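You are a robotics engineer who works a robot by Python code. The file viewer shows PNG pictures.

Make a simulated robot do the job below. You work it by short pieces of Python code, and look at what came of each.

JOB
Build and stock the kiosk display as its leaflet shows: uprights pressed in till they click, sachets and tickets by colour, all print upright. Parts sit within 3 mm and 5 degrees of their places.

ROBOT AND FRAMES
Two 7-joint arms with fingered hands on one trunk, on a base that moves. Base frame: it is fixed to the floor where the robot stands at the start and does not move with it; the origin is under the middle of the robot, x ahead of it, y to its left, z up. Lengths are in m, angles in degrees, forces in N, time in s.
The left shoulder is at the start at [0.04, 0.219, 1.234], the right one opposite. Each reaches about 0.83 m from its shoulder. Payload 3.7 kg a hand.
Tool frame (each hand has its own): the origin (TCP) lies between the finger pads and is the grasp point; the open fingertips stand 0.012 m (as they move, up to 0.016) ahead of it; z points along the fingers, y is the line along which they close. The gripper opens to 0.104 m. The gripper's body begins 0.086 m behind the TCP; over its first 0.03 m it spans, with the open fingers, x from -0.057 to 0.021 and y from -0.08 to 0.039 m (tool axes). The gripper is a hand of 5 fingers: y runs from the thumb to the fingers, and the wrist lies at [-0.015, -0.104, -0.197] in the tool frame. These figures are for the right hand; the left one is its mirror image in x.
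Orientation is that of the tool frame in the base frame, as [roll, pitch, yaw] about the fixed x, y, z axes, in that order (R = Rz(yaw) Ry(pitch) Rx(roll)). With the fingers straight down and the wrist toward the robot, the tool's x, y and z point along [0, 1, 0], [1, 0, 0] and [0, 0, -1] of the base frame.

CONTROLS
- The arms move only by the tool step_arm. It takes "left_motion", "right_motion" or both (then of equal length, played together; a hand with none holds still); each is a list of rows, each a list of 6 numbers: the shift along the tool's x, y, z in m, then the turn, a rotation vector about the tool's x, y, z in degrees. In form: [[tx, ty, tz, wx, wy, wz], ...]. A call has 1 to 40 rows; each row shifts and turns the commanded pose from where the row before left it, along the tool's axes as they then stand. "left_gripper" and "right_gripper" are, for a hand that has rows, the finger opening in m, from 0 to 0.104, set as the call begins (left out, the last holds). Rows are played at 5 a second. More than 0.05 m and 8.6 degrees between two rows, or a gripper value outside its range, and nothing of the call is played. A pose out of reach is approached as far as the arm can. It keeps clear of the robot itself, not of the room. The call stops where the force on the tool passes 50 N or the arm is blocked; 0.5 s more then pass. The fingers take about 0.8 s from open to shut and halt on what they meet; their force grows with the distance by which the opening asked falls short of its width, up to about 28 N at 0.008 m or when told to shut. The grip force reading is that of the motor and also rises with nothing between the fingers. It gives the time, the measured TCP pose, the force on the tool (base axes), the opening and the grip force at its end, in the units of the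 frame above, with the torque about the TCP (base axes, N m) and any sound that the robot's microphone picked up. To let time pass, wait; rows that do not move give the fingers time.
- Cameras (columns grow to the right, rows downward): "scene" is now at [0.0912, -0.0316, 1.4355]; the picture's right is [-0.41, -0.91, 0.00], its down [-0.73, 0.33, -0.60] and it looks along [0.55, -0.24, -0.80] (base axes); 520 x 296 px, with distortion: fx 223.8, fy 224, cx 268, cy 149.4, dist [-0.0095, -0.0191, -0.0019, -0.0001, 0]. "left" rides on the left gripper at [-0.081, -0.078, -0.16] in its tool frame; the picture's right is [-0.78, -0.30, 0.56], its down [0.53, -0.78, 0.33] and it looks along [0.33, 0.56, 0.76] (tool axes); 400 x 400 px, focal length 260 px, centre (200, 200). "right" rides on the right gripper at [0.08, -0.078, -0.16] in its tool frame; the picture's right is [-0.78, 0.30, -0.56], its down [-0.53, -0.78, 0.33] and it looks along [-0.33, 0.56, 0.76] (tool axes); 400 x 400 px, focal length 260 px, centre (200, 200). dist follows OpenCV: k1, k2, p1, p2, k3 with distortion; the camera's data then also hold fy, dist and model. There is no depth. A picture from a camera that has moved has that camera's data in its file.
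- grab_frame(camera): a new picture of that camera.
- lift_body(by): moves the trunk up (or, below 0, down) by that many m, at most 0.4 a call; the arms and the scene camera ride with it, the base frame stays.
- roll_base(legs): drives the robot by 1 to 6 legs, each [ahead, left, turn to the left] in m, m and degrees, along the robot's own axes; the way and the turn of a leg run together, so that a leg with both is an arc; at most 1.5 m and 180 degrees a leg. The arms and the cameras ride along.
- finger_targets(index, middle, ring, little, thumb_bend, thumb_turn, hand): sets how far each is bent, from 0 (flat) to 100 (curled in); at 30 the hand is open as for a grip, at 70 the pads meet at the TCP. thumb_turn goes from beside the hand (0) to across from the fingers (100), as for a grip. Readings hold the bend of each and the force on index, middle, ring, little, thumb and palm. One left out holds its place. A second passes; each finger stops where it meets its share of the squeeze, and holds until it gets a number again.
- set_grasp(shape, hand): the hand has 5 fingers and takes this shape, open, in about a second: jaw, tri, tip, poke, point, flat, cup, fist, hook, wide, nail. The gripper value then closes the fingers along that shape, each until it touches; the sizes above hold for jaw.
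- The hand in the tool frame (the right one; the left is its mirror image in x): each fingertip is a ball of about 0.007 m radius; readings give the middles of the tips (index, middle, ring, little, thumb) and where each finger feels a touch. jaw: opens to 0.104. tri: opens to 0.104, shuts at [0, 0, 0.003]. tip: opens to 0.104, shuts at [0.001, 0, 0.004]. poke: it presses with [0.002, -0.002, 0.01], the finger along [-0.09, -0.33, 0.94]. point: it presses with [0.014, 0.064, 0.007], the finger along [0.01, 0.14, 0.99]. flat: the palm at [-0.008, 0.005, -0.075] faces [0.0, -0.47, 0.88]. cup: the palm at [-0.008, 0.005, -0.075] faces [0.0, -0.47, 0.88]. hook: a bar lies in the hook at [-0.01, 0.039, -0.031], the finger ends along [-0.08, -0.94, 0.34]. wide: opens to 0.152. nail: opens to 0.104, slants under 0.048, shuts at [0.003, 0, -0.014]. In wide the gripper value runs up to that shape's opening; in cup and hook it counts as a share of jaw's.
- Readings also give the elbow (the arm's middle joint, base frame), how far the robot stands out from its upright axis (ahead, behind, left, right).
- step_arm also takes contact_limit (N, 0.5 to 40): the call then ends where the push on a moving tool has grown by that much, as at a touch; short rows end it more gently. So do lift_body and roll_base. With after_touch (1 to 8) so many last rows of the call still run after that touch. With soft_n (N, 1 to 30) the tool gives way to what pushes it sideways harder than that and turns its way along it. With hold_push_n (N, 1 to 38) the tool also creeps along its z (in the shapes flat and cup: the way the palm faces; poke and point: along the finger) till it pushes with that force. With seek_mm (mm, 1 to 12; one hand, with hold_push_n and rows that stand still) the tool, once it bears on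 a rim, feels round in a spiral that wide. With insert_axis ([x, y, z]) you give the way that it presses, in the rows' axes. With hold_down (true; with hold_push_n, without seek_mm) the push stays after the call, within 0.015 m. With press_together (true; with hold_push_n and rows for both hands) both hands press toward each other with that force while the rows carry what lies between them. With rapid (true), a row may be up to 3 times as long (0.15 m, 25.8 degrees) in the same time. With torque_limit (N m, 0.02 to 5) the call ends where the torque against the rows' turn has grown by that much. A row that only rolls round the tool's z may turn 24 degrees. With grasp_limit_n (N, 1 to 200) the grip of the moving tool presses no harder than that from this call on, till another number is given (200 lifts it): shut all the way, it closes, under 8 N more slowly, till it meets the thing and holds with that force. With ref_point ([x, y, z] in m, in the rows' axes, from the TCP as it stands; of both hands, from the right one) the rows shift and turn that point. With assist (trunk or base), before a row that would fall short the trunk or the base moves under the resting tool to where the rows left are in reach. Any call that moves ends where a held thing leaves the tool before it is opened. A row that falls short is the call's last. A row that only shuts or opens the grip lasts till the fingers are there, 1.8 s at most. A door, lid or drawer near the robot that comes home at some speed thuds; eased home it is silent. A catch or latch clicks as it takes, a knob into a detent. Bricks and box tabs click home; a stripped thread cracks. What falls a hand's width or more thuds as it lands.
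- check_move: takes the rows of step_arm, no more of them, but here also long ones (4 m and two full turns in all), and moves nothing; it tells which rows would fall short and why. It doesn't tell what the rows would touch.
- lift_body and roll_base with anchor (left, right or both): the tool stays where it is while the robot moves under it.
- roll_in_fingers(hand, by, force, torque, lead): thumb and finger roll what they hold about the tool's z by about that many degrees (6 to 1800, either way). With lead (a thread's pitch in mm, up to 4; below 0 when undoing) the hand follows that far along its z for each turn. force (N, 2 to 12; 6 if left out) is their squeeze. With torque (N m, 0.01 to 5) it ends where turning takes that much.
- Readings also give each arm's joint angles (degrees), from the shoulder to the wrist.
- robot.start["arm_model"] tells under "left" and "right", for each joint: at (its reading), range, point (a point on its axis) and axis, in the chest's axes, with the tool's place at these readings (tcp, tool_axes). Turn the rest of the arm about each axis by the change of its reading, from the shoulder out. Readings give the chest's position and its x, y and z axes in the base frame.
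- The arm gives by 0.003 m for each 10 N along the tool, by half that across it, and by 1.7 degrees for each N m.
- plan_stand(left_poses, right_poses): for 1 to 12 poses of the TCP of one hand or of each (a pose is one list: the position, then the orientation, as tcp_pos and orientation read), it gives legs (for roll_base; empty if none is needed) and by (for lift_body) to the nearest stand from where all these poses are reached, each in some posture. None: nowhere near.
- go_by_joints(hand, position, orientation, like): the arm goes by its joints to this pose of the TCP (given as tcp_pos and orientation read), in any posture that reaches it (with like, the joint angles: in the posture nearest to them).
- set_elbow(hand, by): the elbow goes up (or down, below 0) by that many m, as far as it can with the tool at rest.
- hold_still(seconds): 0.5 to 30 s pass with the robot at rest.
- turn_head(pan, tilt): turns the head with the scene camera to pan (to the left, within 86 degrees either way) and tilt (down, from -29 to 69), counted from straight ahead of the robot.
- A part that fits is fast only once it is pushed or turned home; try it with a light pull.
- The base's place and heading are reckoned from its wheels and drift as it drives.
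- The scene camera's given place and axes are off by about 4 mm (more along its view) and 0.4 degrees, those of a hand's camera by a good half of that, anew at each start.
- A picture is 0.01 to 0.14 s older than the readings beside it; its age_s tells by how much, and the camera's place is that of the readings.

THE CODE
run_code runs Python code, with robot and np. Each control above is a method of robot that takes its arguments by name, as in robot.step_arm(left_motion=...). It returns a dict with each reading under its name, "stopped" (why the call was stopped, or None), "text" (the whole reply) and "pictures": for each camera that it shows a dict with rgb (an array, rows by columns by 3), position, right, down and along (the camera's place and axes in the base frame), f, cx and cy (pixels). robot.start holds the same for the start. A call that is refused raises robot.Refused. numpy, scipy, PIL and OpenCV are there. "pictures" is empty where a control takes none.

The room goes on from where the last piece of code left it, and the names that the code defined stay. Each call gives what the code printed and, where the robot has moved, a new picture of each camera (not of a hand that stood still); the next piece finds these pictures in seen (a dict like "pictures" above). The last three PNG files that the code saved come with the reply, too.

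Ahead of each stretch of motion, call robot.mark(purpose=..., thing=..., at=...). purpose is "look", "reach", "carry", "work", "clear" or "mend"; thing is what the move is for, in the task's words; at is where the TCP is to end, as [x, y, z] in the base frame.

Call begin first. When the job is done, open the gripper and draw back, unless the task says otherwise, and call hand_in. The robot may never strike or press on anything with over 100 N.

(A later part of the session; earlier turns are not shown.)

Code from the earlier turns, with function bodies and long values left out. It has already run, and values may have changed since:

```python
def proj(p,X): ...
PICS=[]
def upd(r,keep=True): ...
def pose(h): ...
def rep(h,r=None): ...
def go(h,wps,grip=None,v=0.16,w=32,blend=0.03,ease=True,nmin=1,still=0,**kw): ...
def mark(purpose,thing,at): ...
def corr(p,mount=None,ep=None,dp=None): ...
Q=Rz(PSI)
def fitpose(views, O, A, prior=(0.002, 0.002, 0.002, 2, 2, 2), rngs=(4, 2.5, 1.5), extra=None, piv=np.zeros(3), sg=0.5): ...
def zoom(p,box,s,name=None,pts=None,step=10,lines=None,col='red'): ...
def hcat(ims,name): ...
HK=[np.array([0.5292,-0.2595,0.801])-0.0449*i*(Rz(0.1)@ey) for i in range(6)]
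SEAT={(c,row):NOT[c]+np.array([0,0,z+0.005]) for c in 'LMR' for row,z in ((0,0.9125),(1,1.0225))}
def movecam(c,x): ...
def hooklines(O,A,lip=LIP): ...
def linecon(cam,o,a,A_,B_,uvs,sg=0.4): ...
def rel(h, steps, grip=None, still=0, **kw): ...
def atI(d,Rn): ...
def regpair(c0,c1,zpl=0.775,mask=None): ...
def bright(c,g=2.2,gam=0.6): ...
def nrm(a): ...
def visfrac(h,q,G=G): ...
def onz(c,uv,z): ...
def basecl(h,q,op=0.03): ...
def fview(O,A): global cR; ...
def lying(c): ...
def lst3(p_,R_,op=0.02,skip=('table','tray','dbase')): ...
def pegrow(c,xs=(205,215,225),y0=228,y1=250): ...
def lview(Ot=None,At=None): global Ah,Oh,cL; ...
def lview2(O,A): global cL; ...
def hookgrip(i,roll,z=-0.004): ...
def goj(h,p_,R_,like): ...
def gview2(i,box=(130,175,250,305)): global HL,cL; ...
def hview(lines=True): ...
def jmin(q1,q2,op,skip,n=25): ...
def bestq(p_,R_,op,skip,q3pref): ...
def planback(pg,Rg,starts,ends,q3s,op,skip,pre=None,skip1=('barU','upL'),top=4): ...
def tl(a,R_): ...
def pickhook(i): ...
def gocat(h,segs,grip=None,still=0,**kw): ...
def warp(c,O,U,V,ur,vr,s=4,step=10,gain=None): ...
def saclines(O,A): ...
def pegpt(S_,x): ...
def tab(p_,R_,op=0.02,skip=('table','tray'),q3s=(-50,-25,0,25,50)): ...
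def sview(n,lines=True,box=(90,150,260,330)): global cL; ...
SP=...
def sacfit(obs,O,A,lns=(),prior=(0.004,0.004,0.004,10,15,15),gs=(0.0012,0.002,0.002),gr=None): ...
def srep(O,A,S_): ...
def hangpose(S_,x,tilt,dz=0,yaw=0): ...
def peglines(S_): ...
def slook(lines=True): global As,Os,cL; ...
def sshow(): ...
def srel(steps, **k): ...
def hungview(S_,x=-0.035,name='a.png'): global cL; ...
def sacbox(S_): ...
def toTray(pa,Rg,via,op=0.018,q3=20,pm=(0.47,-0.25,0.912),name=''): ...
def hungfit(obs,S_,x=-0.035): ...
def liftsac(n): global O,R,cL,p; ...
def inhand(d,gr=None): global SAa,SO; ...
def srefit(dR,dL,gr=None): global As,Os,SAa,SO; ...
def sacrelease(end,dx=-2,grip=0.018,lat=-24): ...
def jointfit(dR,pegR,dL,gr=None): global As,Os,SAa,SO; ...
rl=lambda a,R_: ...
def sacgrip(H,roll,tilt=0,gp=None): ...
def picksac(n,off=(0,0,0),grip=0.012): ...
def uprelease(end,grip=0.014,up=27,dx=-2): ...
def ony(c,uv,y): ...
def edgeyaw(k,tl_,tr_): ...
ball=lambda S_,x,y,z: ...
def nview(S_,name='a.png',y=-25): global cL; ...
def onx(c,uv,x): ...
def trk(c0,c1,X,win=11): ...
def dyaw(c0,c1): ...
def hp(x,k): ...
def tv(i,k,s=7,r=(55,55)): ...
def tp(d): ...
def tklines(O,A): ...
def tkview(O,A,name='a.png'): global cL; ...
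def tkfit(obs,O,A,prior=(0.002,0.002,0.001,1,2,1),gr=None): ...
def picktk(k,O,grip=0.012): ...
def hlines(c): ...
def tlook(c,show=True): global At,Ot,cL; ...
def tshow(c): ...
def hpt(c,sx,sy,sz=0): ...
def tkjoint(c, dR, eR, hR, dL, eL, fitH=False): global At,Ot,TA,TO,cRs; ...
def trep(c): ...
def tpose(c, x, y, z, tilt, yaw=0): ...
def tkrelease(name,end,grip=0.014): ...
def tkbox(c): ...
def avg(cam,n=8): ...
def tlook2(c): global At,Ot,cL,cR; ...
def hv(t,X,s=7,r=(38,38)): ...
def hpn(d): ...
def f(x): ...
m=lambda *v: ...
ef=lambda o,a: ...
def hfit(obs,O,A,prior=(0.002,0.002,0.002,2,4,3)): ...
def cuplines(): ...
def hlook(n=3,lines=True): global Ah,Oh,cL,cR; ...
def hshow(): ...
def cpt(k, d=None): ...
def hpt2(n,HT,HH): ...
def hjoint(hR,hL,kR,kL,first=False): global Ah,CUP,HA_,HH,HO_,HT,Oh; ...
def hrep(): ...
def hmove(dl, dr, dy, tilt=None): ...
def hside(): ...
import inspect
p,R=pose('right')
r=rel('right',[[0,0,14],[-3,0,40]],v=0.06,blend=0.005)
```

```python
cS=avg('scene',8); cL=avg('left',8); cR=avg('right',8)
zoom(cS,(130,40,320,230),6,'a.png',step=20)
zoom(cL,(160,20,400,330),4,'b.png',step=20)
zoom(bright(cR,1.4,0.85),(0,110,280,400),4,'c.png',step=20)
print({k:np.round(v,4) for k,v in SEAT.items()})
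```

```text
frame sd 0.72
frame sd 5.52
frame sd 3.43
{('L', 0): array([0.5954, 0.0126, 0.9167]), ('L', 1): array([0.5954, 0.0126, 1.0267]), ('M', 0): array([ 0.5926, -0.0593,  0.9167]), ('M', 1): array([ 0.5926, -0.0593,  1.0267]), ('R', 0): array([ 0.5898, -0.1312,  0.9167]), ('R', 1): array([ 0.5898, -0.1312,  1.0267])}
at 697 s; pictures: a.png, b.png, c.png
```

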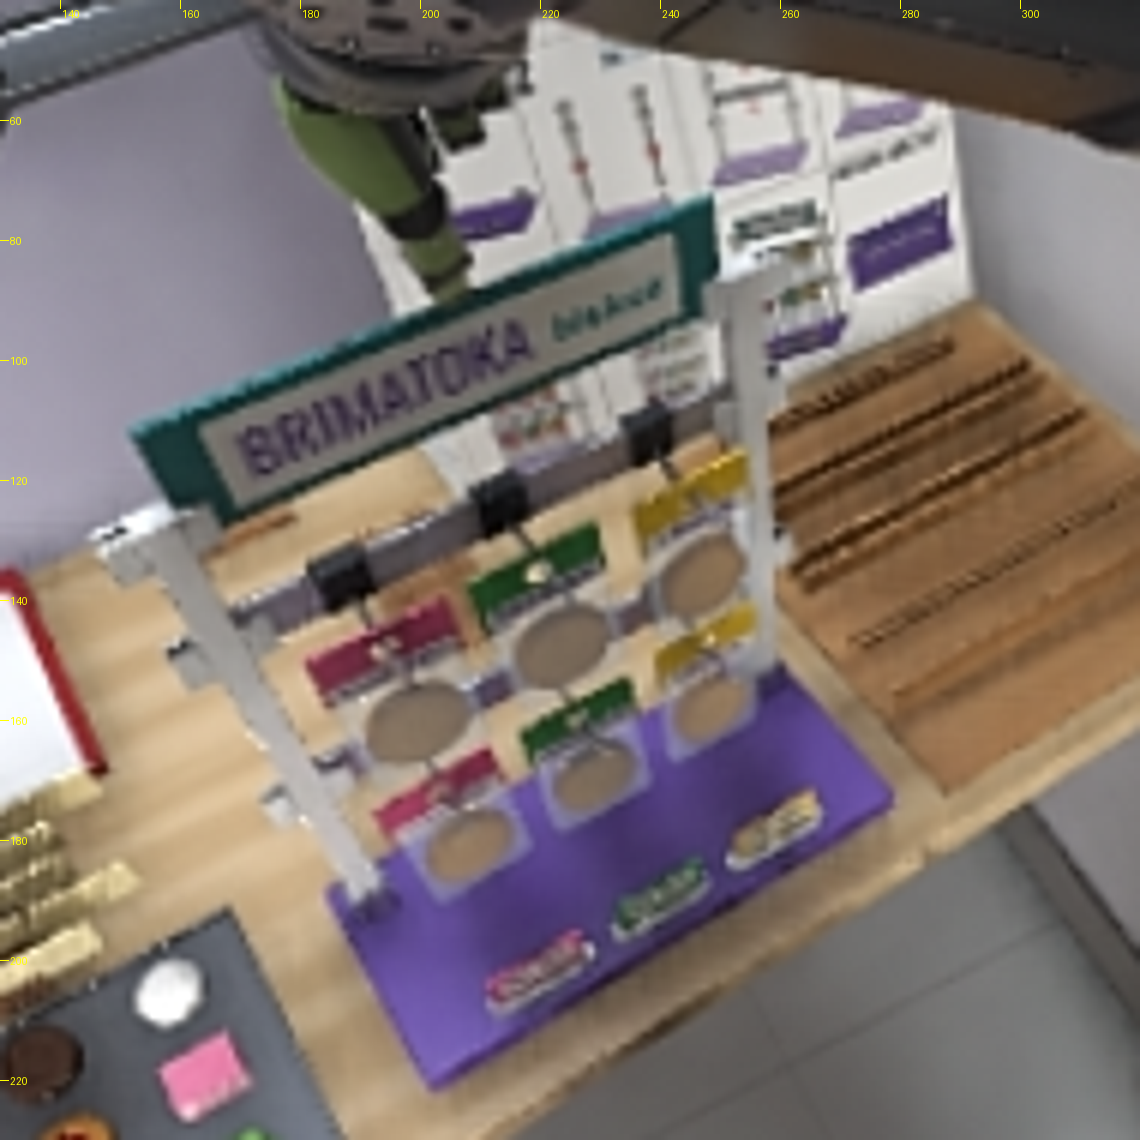

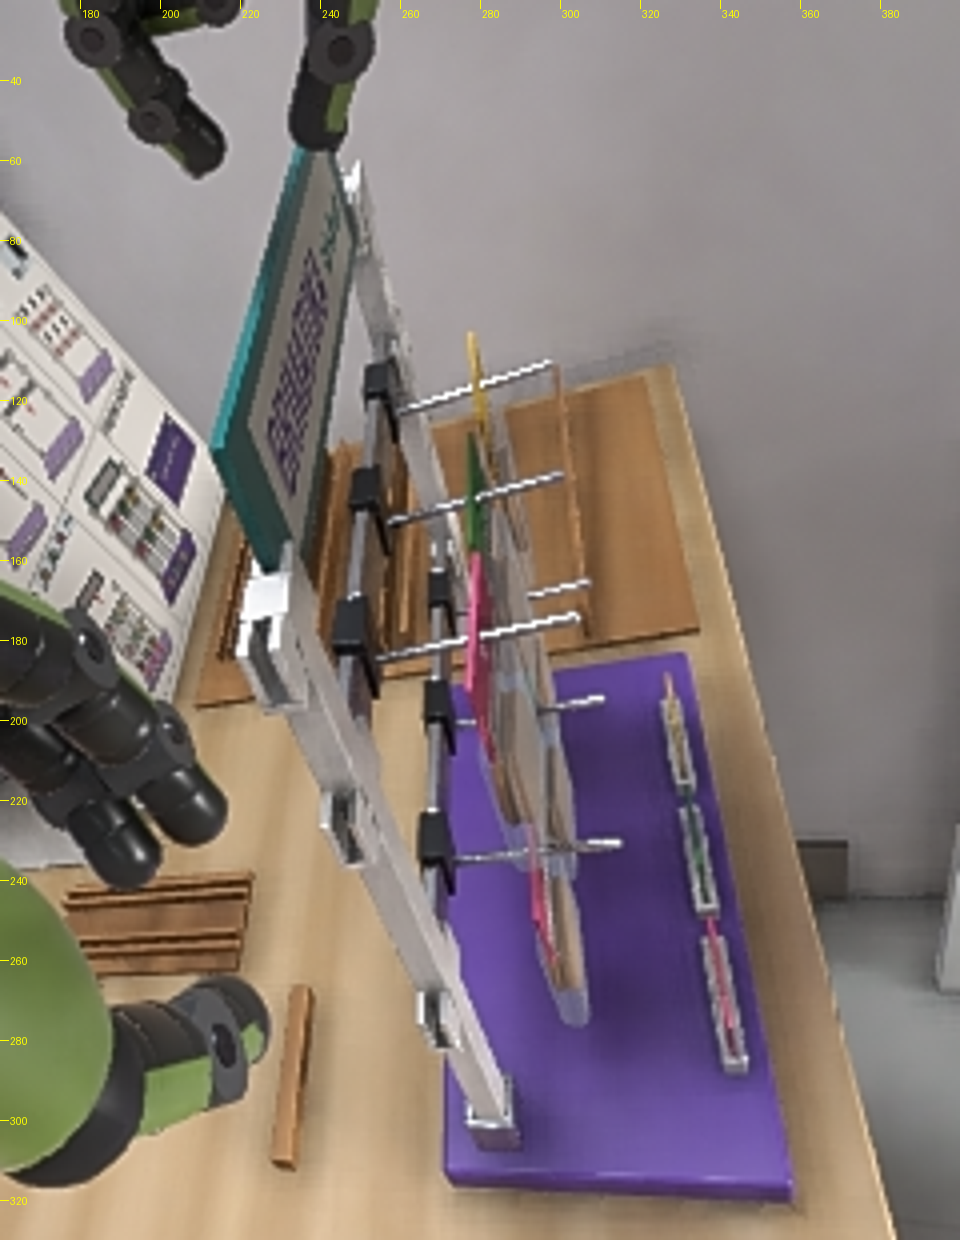

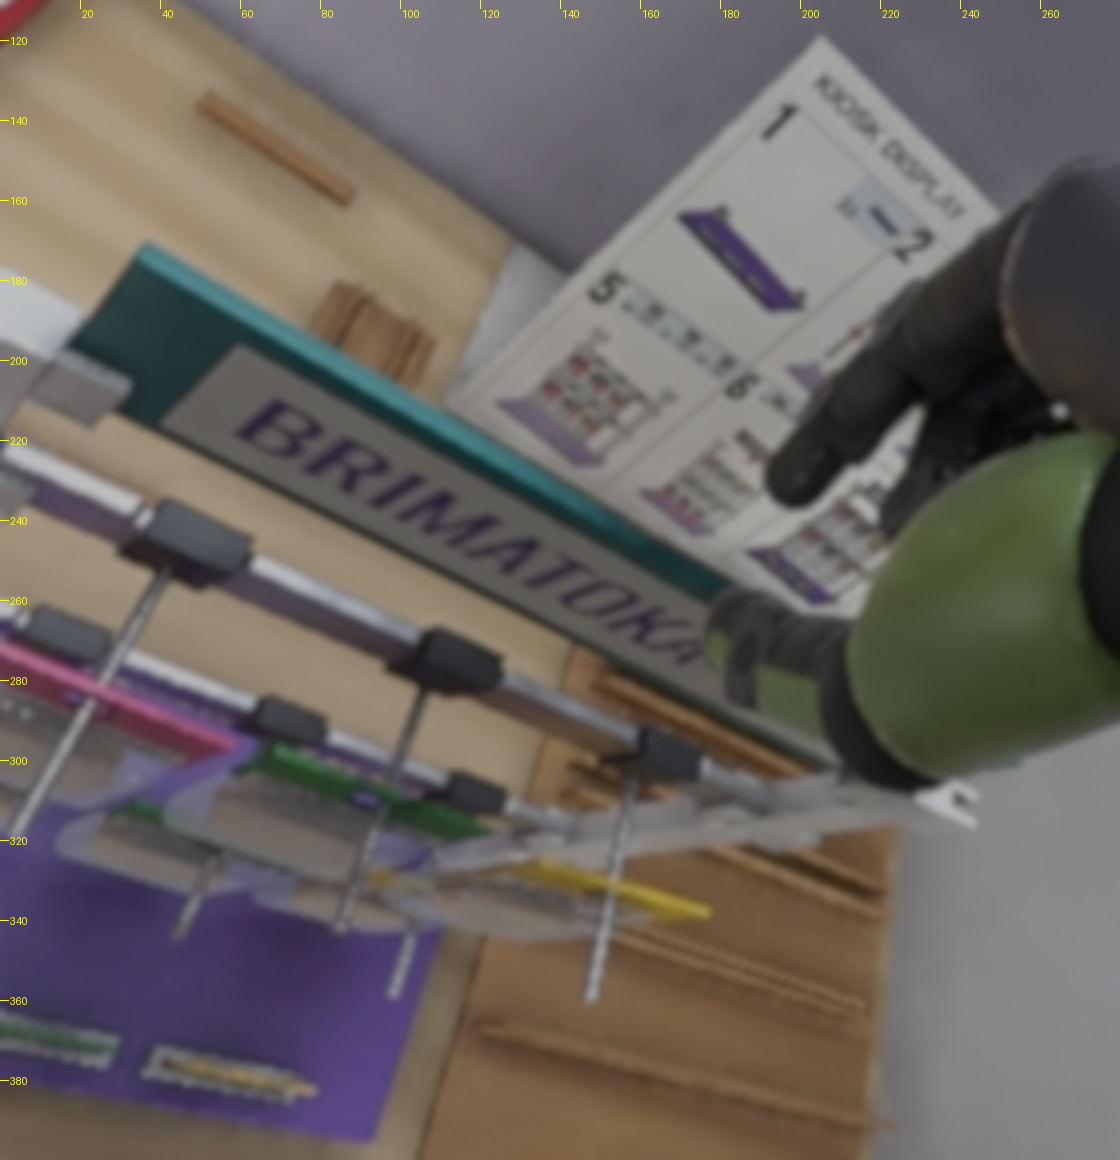

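```python
print(len(PICS), PICS[-1].keys())
Sy=SEAT[('R',0)]
X=pegpt(Sy,-0.032)
out=[]
for i,c in enumerate(PICS):
    if i<500: continue
    c_=corr(c); d=X-c_['position']; 
    if d@c_['along']<0.05: continue
    u=proj(c_,X); H,W=c_['rgb'].shape[:2]
    if 10<u[0]<W-10 and 10<u[1]<H-10 and W==400:
        dq=d@Q; dq/=np.linalg.norm(dq)
        out.append((i,c.get('t'),c.get('cam'),np.linalg.norm(d).round(3),dq.round(2),u.round()))
last=None
for o in out:
    if last is None or not(np.allclose(o[4],last[4],atol=0.011) and o[2]==last[2]): print(o)
    last=o
```

```text
, array([ 0.61, -0.78, -0.13]), array([297., 249.]))
(528, 572.1, 'left', np.float64(0.438), array([ 0.11, -0.88, -0.46]), array([272., 106.]))
(530, 572.1, 'right', np.float64(0.353), array([ 0.58, -0.81, -0.13]), array([305., 258.]))
(531, 575.8, 'left', np.float64(0.438), array([ 0.11, -0.88, -0.46]), array([272., 107.]))
(533, 575.8, 'right', np.float64(0.236), array([ 0.9 , -0.38, -0.19]), array([190., 161.]))
(534, 577.9, 'left', np.float64(0.438), array([ 0.11, -0.88, -0.46]), array([272., 107.]))
(536, 577.9, 'right', np.float64(0.226), array([ 0.89, -0.41, -0.2 ]), array([195., 169.]))
(537, 582.2, 'left', np.float64(0.438), array([ 0.11, -0.88, -0.46]), array([272., 107.]))
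(545, 589.0, 'right', np.float64(0.204), array([ 0.86, -0.31, -0.4 ]), array([248., 123.]))
(546, 590.2, 'left', np.float64(0.438), array([ 0.11, -0.88, -0.46]), array([272., 107.]))
(548, 590.2, 'right', np.float64(0.189), array([ 0.86, -0.35, -0.37]), array([255., 113.]))
(549, 591.8, 'left', np.float64(0.438), array([ 0.11, -0.88, -0.46]), array([272., 107.]))
(551, 591.8, 'right', np.float64(0.187), array([ 0.87, -0.36, -0.34]), array([261., 105.]))
(552, 593.4, 'left', np.float64(0.438), array([ 0.11, -0.88, -0.46]), array([272., 107.]))
(554, 593.4, 'right', np.float64(0.184), array([ 0.88, -0.36, -0.32]), array([265.,  99.]))
(555, 596.7, 'left', np.float64(0.438), array([ 0.11, -0.88, -0.46]), array([272., 107.]))
(557, 596.7, 'right', np.float64(0.206), array([ 0.87, -0.13, -0.47]), array([187., 106.]))
(558, 598.6, 'left', np.float64(0.438), array([ 0.11, -0.88, -0.46]), array([272., 107.]))
(566, 606.7, 'right', np.float64(0.294), array([ 0.6 , -0.76, -0.25]), array([372., 211.]))
(567, 608.0, 'left', np.float64(0.439), array([ 0.1 , -0.88, -0.46]), array([273., 106.]))
(569, 608.0, 'right', np.float64(0.29), array([ 0.58, -0.79, -0.21]), array([385., 210.]))
(570, 609.9, 'left', np.float64(0.439), array([ 0.1 , -0.88, -0.46]), array([273., 106.]))
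(572, 609.9, 'right', np.float64(0.288), array([ 0.58, -0.79, -0.21]), array([389., 209.]))
(573, 611.5, 'left', np.float64(0.439), array([ 0.1 , -0.88, -0.46]), array([273., 106.]))
(575, 611.5, 'right', np.float64(0.29), array([ 0.56, -0.8 , -0.22]), array([385., 208.]))
(576, 613.0, 'left', np.float64(0.439), array([ 0.1 , -0.88, -0.46]), array([273., 106.]))
(587, 620.6, 'right', np.float64(0.244), array([ 0.87, -0.38, -0.32]), array([245., 116.]))
(588, 624.0, 'left', np.float64(0.437), array([ 0.1 , -0.88, -0.46]), array([273., 106.]))
(596, 633.1, 'right', np.float64(0.257), array([ 0.64, -0.73, -0.21]), array([318., 191.]))
(597, 634.4, 'left', np.float64(0.438), array([ 0.11, -0.88, -0.46]), array([272., 108.]))
(599, 634.4, 'right', np.float64(0.253), array([ 0.63, -0.76, -0.17]), array([327., 193.]))
(600, 635.2, 'left', np.float64(0.437), array([ 0.11, -0.88, -0.46]), array([272., 108.]))
(602, 635.2, 'right', np.float64(0.251), array([ 0.64, -0.75, -0.17]), array([332., 196.]))
(603, 637.0, 'left', np.float64(0.437), array([ 0.11, -0.88, -0.46]), array([272., 108.]))
(605, 637.0, 'right', np.float64(0.252), array([ 0.64, -0.75, -0.16]), array([334., 194.]))
(606, 639.3, 'left', np.float64(0.437), array([ 0.11, -0.88, -0.46]), array([272., 107.]))
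(608, 639.3, 'right', np.float64(0.251), array([ 0.64, -0.75, -0.16]), array([335., 194.]))
(609, 640.6, 'left', np.float64(0.438), array([ 0.11, -0.88, -0.46]), array([272., 108.]))
(611, 640.6, 'right', np.float64(0.252), array([ 0.65, -0.74, -0.17]), array([334., 198.]))
(612, 642.1, 'left', np.float64(0.438), array([ 0.11, -0.88, -0.46]), array([272., 108.]))
(614, 642.1, 'right', np.float64(0.251), array([ 0.69, -0.7 , -0.18]), array([338., 206.]))
(615, 643.2, 'left', np.float64(0.438), array([ 0.11, -0.88, -0.46]), array([272., 108.]))
(617, 643.2, 'right', np.float64(0.251), array([ 0.69, -0.71, -0.17]), array([338., 203.]))
(618, 645.0, 'left', np.float64(0.437), array([ 0.11, -0.88, -0.46]), array([272., 108.]))
(620, 645.0, 'right', np.float64(0.25), array([ 0.68, -0.71, -0.17]), array([340., 203.]))
(622, 645.0, 'left', np.float64(0.437), array([ 0.11, -0.88, -0.46]), array([272., 108.]))
(623, 647.0, 'right', np.float64(0.253), array([ 0.69, -0.71, -0.16]), array([338., 198.]))
(624, 647.0, 'left', np.float64(0.438), array([ 0.11, -0.88, -0.46]), array([272., 108.]))
(625, 648.7, 'right', np.float64(0.251), array([ 0.68, -0.72, -0.17]), array([339., 199.]))
(626, 648.7, 'left', np.float64(0.438), array([ 0.11, -0.88, -0.46]), array([272., 108.]))
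(627, 650.6, 'right', np.float64(0.251), array([ 0.68, -0.71, -0.16]), array([342., 197.]))
(628, 650.6, 'left', np.float64(0.438), array([ 0.11, -0.88, -0.46]), array([272., 108.]))
(629, 652.9, 'right', np.float64(0.25), array([ 0.69, -0.71, -0.13]), array([349., 196.]))
(630, 652.9, 'left', np.float64(0.438), array([ 0.11, -0.88, -0.46]), array([272., 108.]))
(633, 656.8, 'right', np.float64(0.235), array([ 0.89, -0.3 , -0.35]), array([226., 101.]))
(634, 662.4, 'left', np.float64(0.438), array([ 0.11, -0.88, -0.46]), array([273., 107.]))
(642, 668.6, 'left', np.float64(0.51), array([ 0.09, -0.76, -0.65]), array([287., 169.]))
(643, 673.4, 'right', np.float64(0.42), array([ 0.15, -0.45, -0.88]), array([102., 332.]))
(644, 673.4, 'left', np.float64(0.51), array([ 0.09, -0.76, -0.65]), array([288., 169.]))
(645, 675.9, 'right', np.float64(0.411), array([ 0.15, -0.46, -0.87]), array([107., 331.]))
(646, 675.9, 'left', np.float64(0.511), array([ 0.09, -0.76, -0.65]), array([288., 169.]))
(647, 677.6, 'right', np.float64(0.411), array([ 0.15, -0.46, -0.88]), array([104., 329.]))
(648, 677.6, 'left', np.float64(0.511), array([ 0.09, -0.76, -0.65]), array([288., 169.]))
(649, 678.6, 'right', np.float64(0.411), array([ 0.15, -0.46, -0.88]), array([104., 330.]))
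(650, 678.6, 'left', np.float64(0.511), array([ 0.09, -0.76, -0.65]), array([288., 169.]))
(651, 680.7, 'right', np.float64(0.411), array([ 0.15, -0.47, -0.87]), array([101., 330.]))
(652, 680.7, 'left', np.float64(0.511), array([ 0.09, -0.76, -0.65]), array([288., 169.]))
(653, 682.4, 'right', np.float64(0.408), array([ 0.15, -0.47, -0.87]), array([102., 330.]))
(654, 682.4, 'left', np.float64(0.511), array([ 0.09, -0.76, -0.65]), array([288., 169.]))
(655, 683.9, 'right', np.float64(0.407), array([ 0.15, -0.47, -0.87]), array([102., 330.]))
(656, 683.9, 'left', np.float64(0.511), array([ 0.09, -0.76, -0.65]), array([288., 169.]))
(657, 685.4, 'right', np.float64(0.407), array([ 0.15, -0.48, -0.87]), array([103., 332.]))
(658, 685.4, 'left', np.float64(0.511), array([ 0.09, -0.76, -0.65]), array([288., 169.]))
(659, 685.4, 'right', np.float64(0.407), array([ 0.15, -0.48, -0.87]), array([103., 332.]))
(660, 685.4, 'left', np.float64(0.511), array([ 0.09, -0.76, -0.65]), array([288., 169.]))
(661, 686.6, 'right', np.float64(0.405), array([ 0.16, -0.48, -0.87]), array([103., 331.]))
(662, 686.6, 'left', np.float64(0.511), array([ 0.09, -0.76, -0.65]), array([288., 169.]))
(663, 688.2, 'right', np.float64(0.401), array([ 0.16, -0.48, -0.86]), array([105., 331.]))
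(664, 688.2, 'left', np.float64(0.511), array([ 0.09, -0.76, -0.65]), array([288., 169.]))
(665, 689.4, 'right', np.float64(0.403), array([ 0.16, -0.49, -0.86]), array([107., 331.]))
(666, 689.4, 'left', np.float64(0.511), array([ 0.09, -0.76, -0.65]), array([288., 169.]))
(667, 691.0, 'right', np.float64(0.4), array([ 0.16, -0.48, -0.86]), array([111., 332.]))
(668, 691.0, 'left', np.float64(0.51), array([ 0.09, -0.76, -0.65]), array([288., 169.]))
(669, 693.8, 'right', np.float64(0.395), array([ 0.16, -0.47, -0.87]), array([121., 334.]))
(670, 693.8, 'left', np.float64(0.51), array([ 0.09, -0.76, -0.65]), array([288., 169.]))
(671, 697.1, 'right', np.float64(0.43), array([ 0.15, -0.43, -0.89]), array([107., 332.]))
(672, 697.1, 'left', np.float64(0.511), array([ 0.09, -0.76, -0.65]), array([288., 169.]))
(675, 697.1, 'right', np.float64(0.43), array([ 0.15, -0.43, -0.89]), array([107., 332.]))
at 697 s; pictures: none, as the robot has not moved
```

```python
def ticks(k,xs=(-5,-25,-30,-35,-40,-45,-64.5)):
    return [(pegpt(SEAT[k],x/1e3)+[0,0,0.002],pegpt(SEAT[k],x/1e3)-[0,0,0.002]) for x in xs]
def stack(idx):
    c=dict(corr(PICS[idx[0]])); c['rgb']=np.mean([PICS[i]['rgb'].astype(float) for i in idx],0).round().astype(np.uint8); return c
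idx=[i for i in range(555,640) if PICS[i].get('cam')=='left']; print(idx,[PICS[i]['t'] for i in idx])
cl=stack([597,600,603,606,609,612,615,618,622,624,626,628,630])
zoom(cl,(235,85,325,215),10,'a.png',step=10)
ims=[]
for i in (557,587,633):
    c=corr(PICS[i]); u=proj(c,X).round().astype(int); ims.append(zoom(bright(c,1.3,0.85),(u[0]-50,u[1]-45,u[0]+50,u[1]+55),6,step=10))
hcat(ims,'b.png')
ims=[]
for i in (566,596,629):
    c=corr(PICS[i]); u=proj(c,X).round().astype(int); u=np.clip(u,50,350); ims.append(zoom(bright(c,1.3,0.85),(u[0]-50,u[1]-45,u[0]+50,u[1]+55),6,step=10))
hcat(ims,'c.png')
```

```text
[555, 558, 561, 564, 567, 570, 573, 576, 579, 582, 585, 588, 591, 594, 597, 600, 603, 606, 609, 612, 615, 618, 622, 624, 626, 628, 630, 631, 634, 638] [596.7, 598.6, 601.9, 606.7, 608.0, 609.9, 611.5, 613.0, 615.2, 616.0, 620.6, 624.0, 627.6, 633.1, 634.4, 635.2, 637.0, 639.3, 640.6, 642.1, 643.2, 645.0, 645.0, 647.0, 648.7, 650.6, 652.9, 656.8, 662.4, 666.5]
at 697 s; pictures: a.png, b.png, c.png
```

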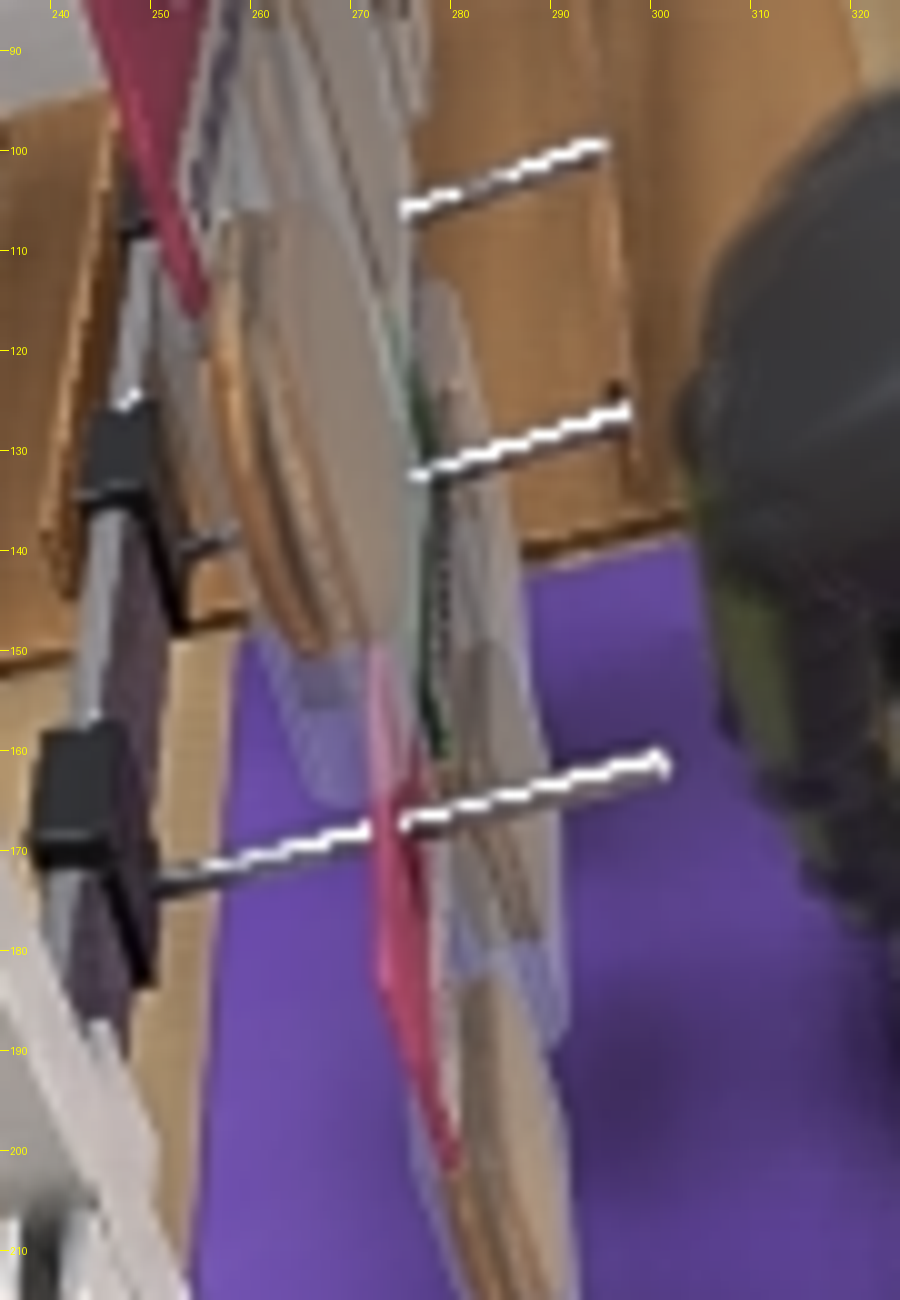

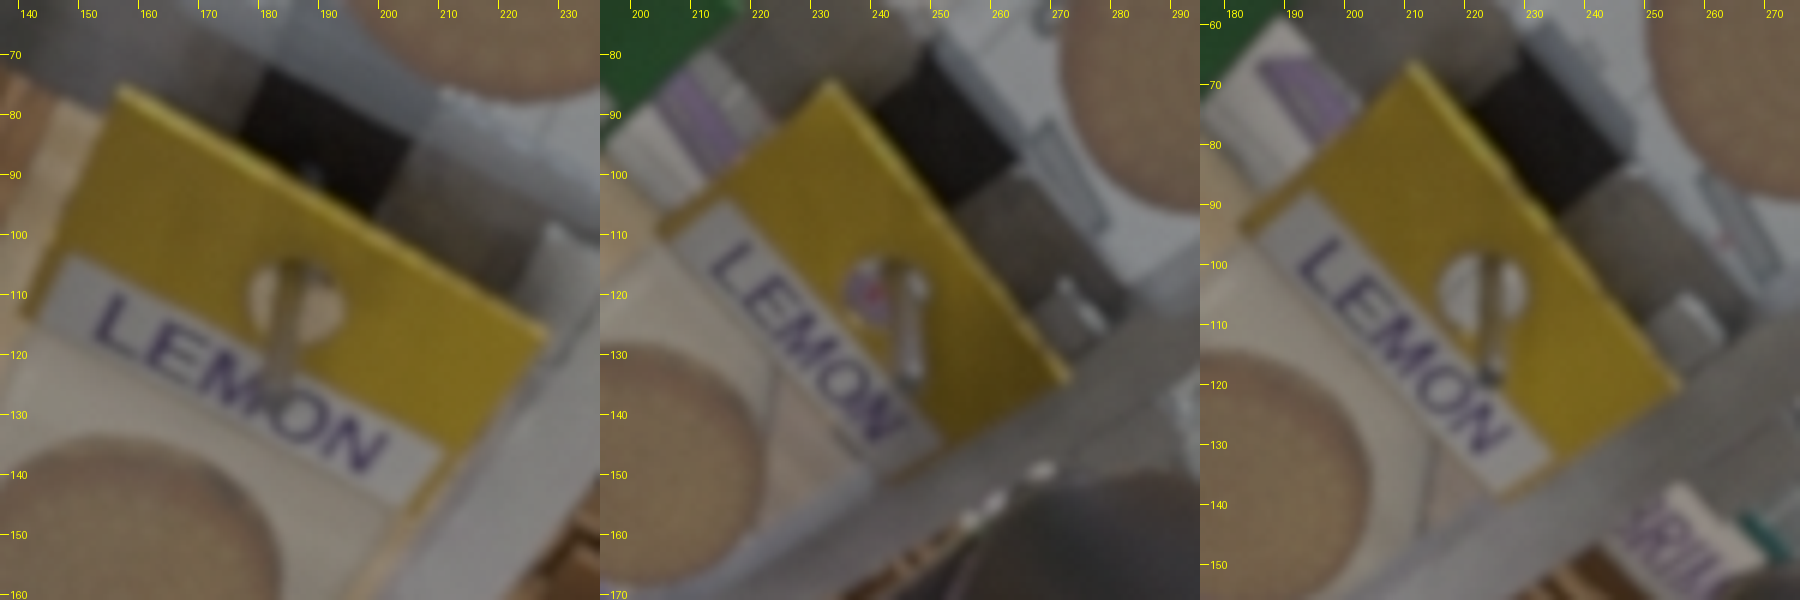

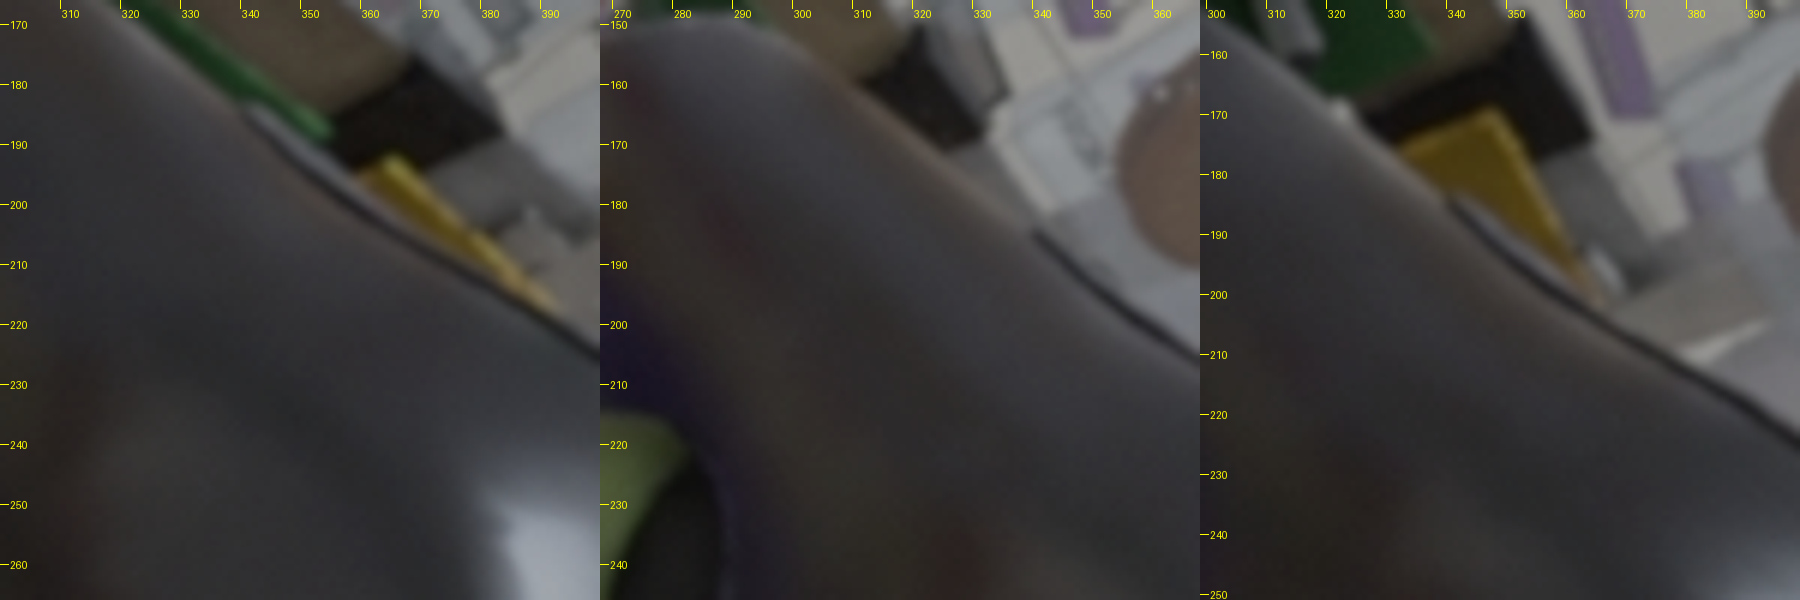

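```python
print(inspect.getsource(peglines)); print(SP); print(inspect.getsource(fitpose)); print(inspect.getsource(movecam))
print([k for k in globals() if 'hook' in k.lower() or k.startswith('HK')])
def big(i,X,r=(50,45,50,55),s=12,lines=None,g=(1.5,0.8)):
    c=corr(PICS[i]); u=proj(c,X).round().astype(int); u=np.clip(u,[r[0],r[1]],[400-r[2],400-r[3]]); return zoom(bright(c,*g),(u[0]-r[0],u[1]-r[1],u[0]+r[2],u[1]+r[3]),s,step=5,lines=lines)
big(557,X).save('a.png'); big(587,X).save('b.png'); big(633,X).save('c.png')
```

```text
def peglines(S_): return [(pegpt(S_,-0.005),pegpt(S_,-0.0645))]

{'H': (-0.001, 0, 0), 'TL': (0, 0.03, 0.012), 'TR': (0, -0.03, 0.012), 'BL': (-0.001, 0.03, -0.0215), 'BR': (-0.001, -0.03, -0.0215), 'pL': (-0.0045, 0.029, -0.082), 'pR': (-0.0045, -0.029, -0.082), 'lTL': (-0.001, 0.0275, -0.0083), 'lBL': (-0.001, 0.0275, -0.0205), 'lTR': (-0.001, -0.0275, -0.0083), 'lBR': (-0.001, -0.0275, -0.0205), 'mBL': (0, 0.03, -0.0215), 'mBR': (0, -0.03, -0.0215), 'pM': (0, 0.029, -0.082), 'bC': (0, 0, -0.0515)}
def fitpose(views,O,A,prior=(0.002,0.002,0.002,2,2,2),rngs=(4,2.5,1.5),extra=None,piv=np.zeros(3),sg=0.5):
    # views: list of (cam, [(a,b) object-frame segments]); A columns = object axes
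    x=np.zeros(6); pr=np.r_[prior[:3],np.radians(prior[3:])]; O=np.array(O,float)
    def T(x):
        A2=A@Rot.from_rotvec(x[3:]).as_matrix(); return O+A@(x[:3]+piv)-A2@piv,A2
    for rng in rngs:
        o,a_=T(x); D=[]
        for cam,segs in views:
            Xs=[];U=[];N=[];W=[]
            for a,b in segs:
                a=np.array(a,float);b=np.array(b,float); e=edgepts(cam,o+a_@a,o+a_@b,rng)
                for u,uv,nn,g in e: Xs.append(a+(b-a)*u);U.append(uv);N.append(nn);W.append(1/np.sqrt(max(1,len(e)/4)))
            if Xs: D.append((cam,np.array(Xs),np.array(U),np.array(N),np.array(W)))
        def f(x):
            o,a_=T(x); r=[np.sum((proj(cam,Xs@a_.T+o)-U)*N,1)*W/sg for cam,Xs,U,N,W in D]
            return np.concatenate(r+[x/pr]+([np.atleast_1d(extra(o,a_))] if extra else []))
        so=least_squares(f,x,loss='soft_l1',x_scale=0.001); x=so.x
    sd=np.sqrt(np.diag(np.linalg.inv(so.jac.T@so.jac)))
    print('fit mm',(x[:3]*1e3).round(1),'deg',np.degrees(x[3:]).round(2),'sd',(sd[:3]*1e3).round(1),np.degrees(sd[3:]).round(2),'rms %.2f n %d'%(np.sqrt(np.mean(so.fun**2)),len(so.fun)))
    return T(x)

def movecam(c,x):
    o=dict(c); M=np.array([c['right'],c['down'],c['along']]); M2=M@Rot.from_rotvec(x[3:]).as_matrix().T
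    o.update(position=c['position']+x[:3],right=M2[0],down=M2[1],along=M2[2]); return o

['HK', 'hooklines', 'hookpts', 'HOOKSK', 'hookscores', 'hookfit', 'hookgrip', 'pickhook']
at 697 s; pictures: a.png, b.png, c.png
```

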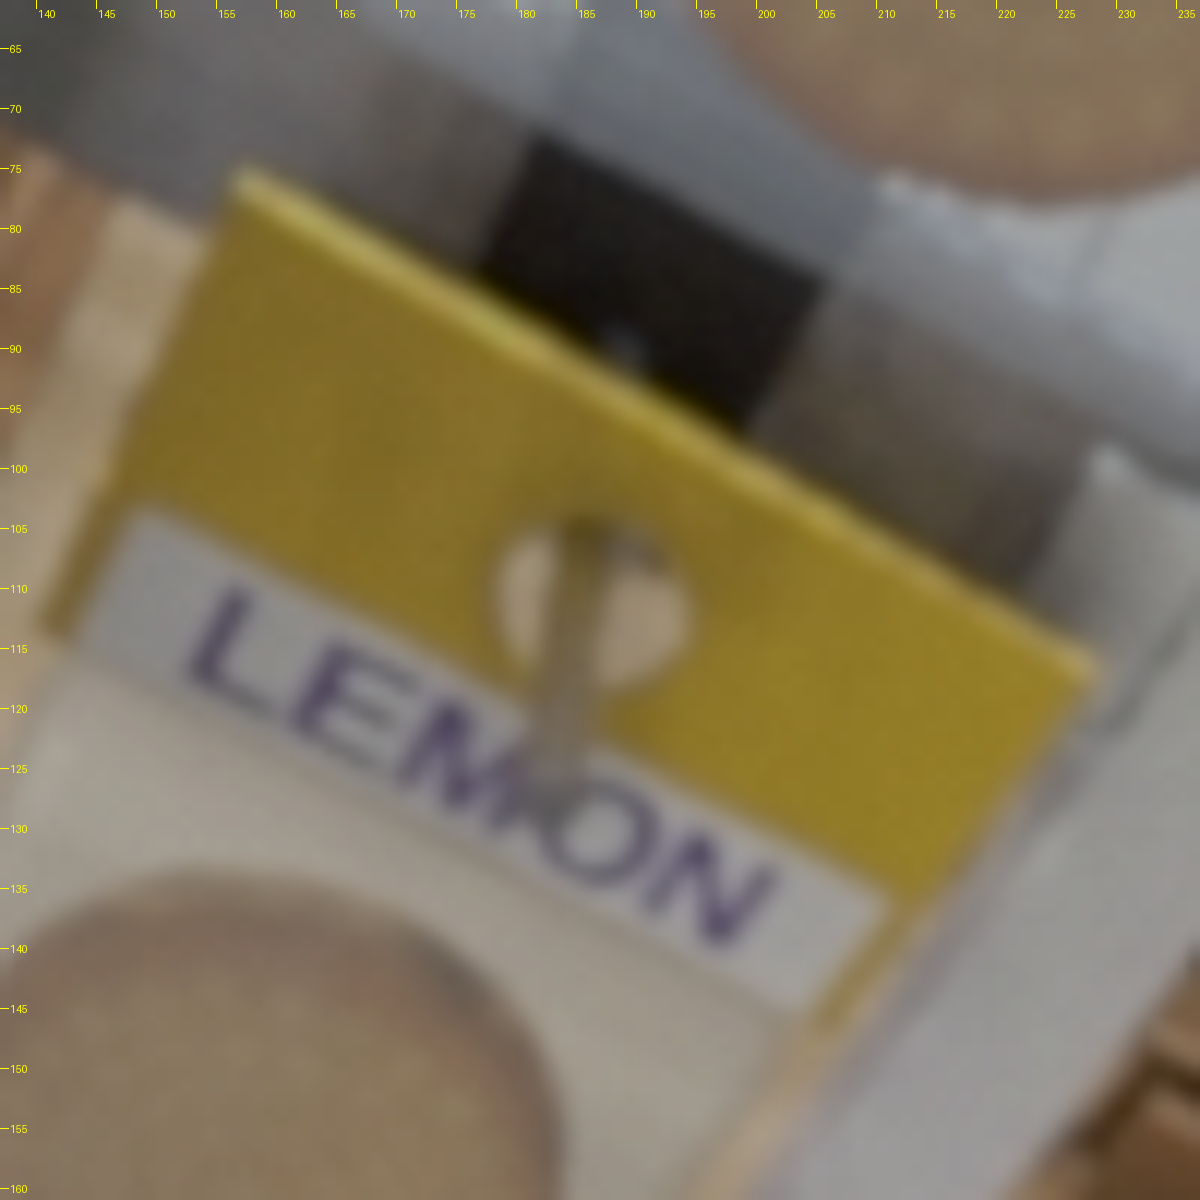

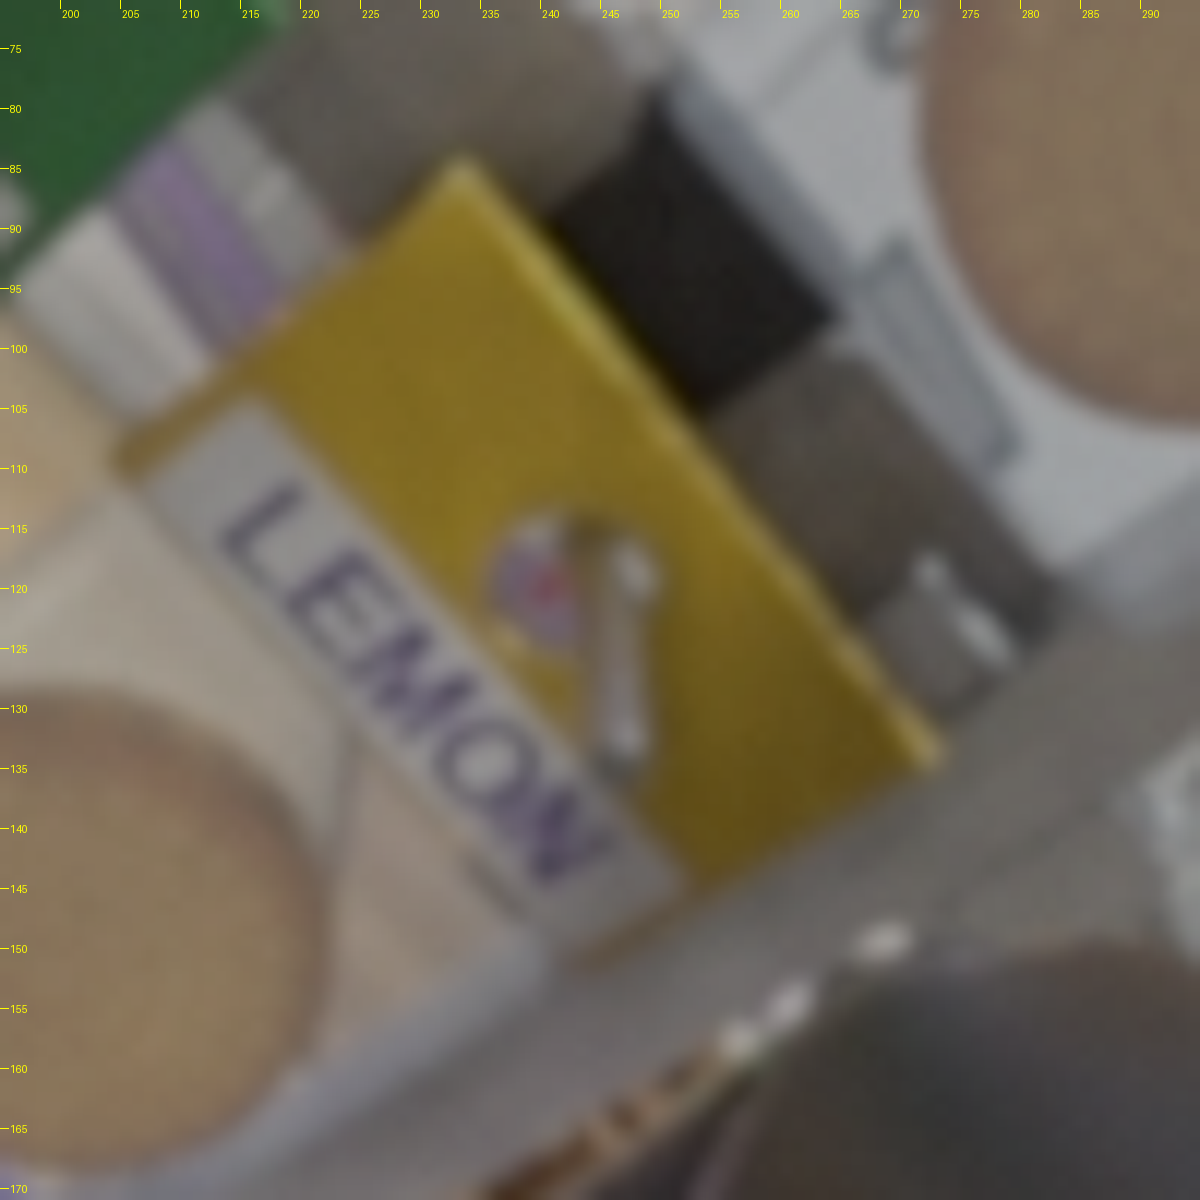

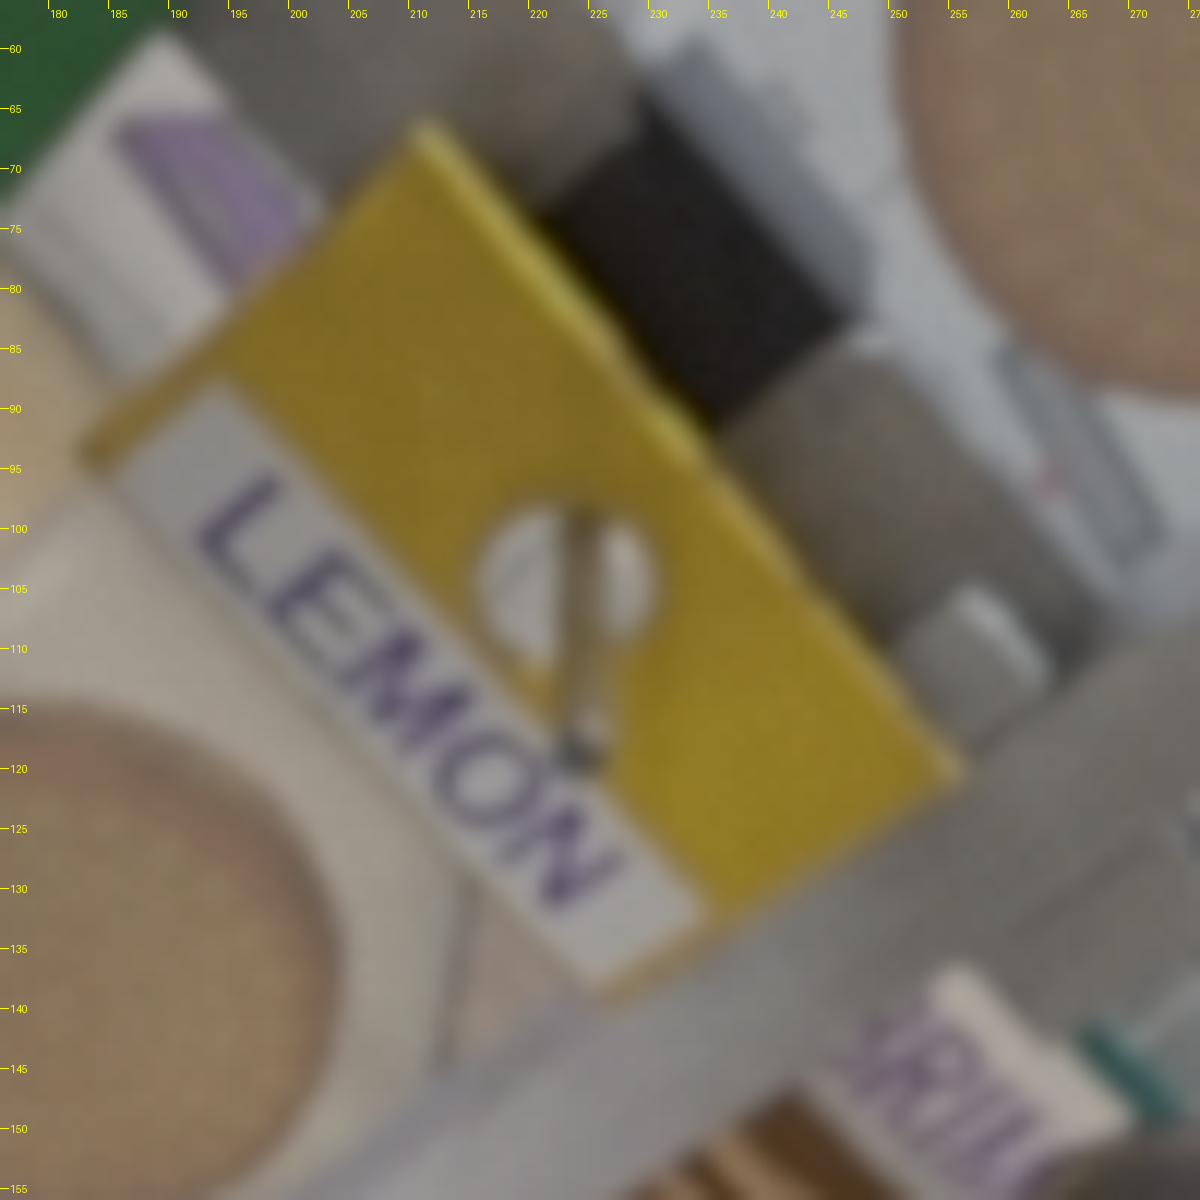

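```python
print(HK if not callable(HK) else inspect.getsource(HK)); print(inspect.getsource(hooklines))
c=stack([623,625,627]); 
c566=corr(PICS[566]); c629=corr(PICS[629])
hcat([zoom(bright(c566,1.6,0.8),(335,160,400,225),14,step=5),zoom(bright(c629,1.6,0.8),(310,145,375,210),14,step=5)],'a.png')
zoom(bright(cR,1.5,0.8),(75,295,135,365),16,'b.png',step=5)
zoom(cS,(205,115,265,180),16,'c.png',step=5)
```

```text
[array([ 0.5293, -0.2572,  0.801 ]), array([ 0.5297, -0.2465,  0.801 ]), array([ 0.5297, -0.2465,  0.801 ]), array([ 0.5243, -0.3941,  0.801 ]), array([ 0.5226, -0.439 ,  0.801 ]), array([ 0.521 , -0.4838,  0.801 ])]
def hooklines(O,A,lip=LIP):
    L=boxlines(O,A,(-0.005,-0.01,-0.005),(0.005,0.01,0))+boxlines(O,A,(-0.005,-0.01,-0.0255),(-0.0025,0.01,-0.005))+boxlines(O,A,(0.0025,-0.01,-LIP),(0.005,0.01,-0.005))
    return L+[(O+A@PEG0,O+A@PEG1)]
at 697 s; pictures: a.png, b.png, c.png
```

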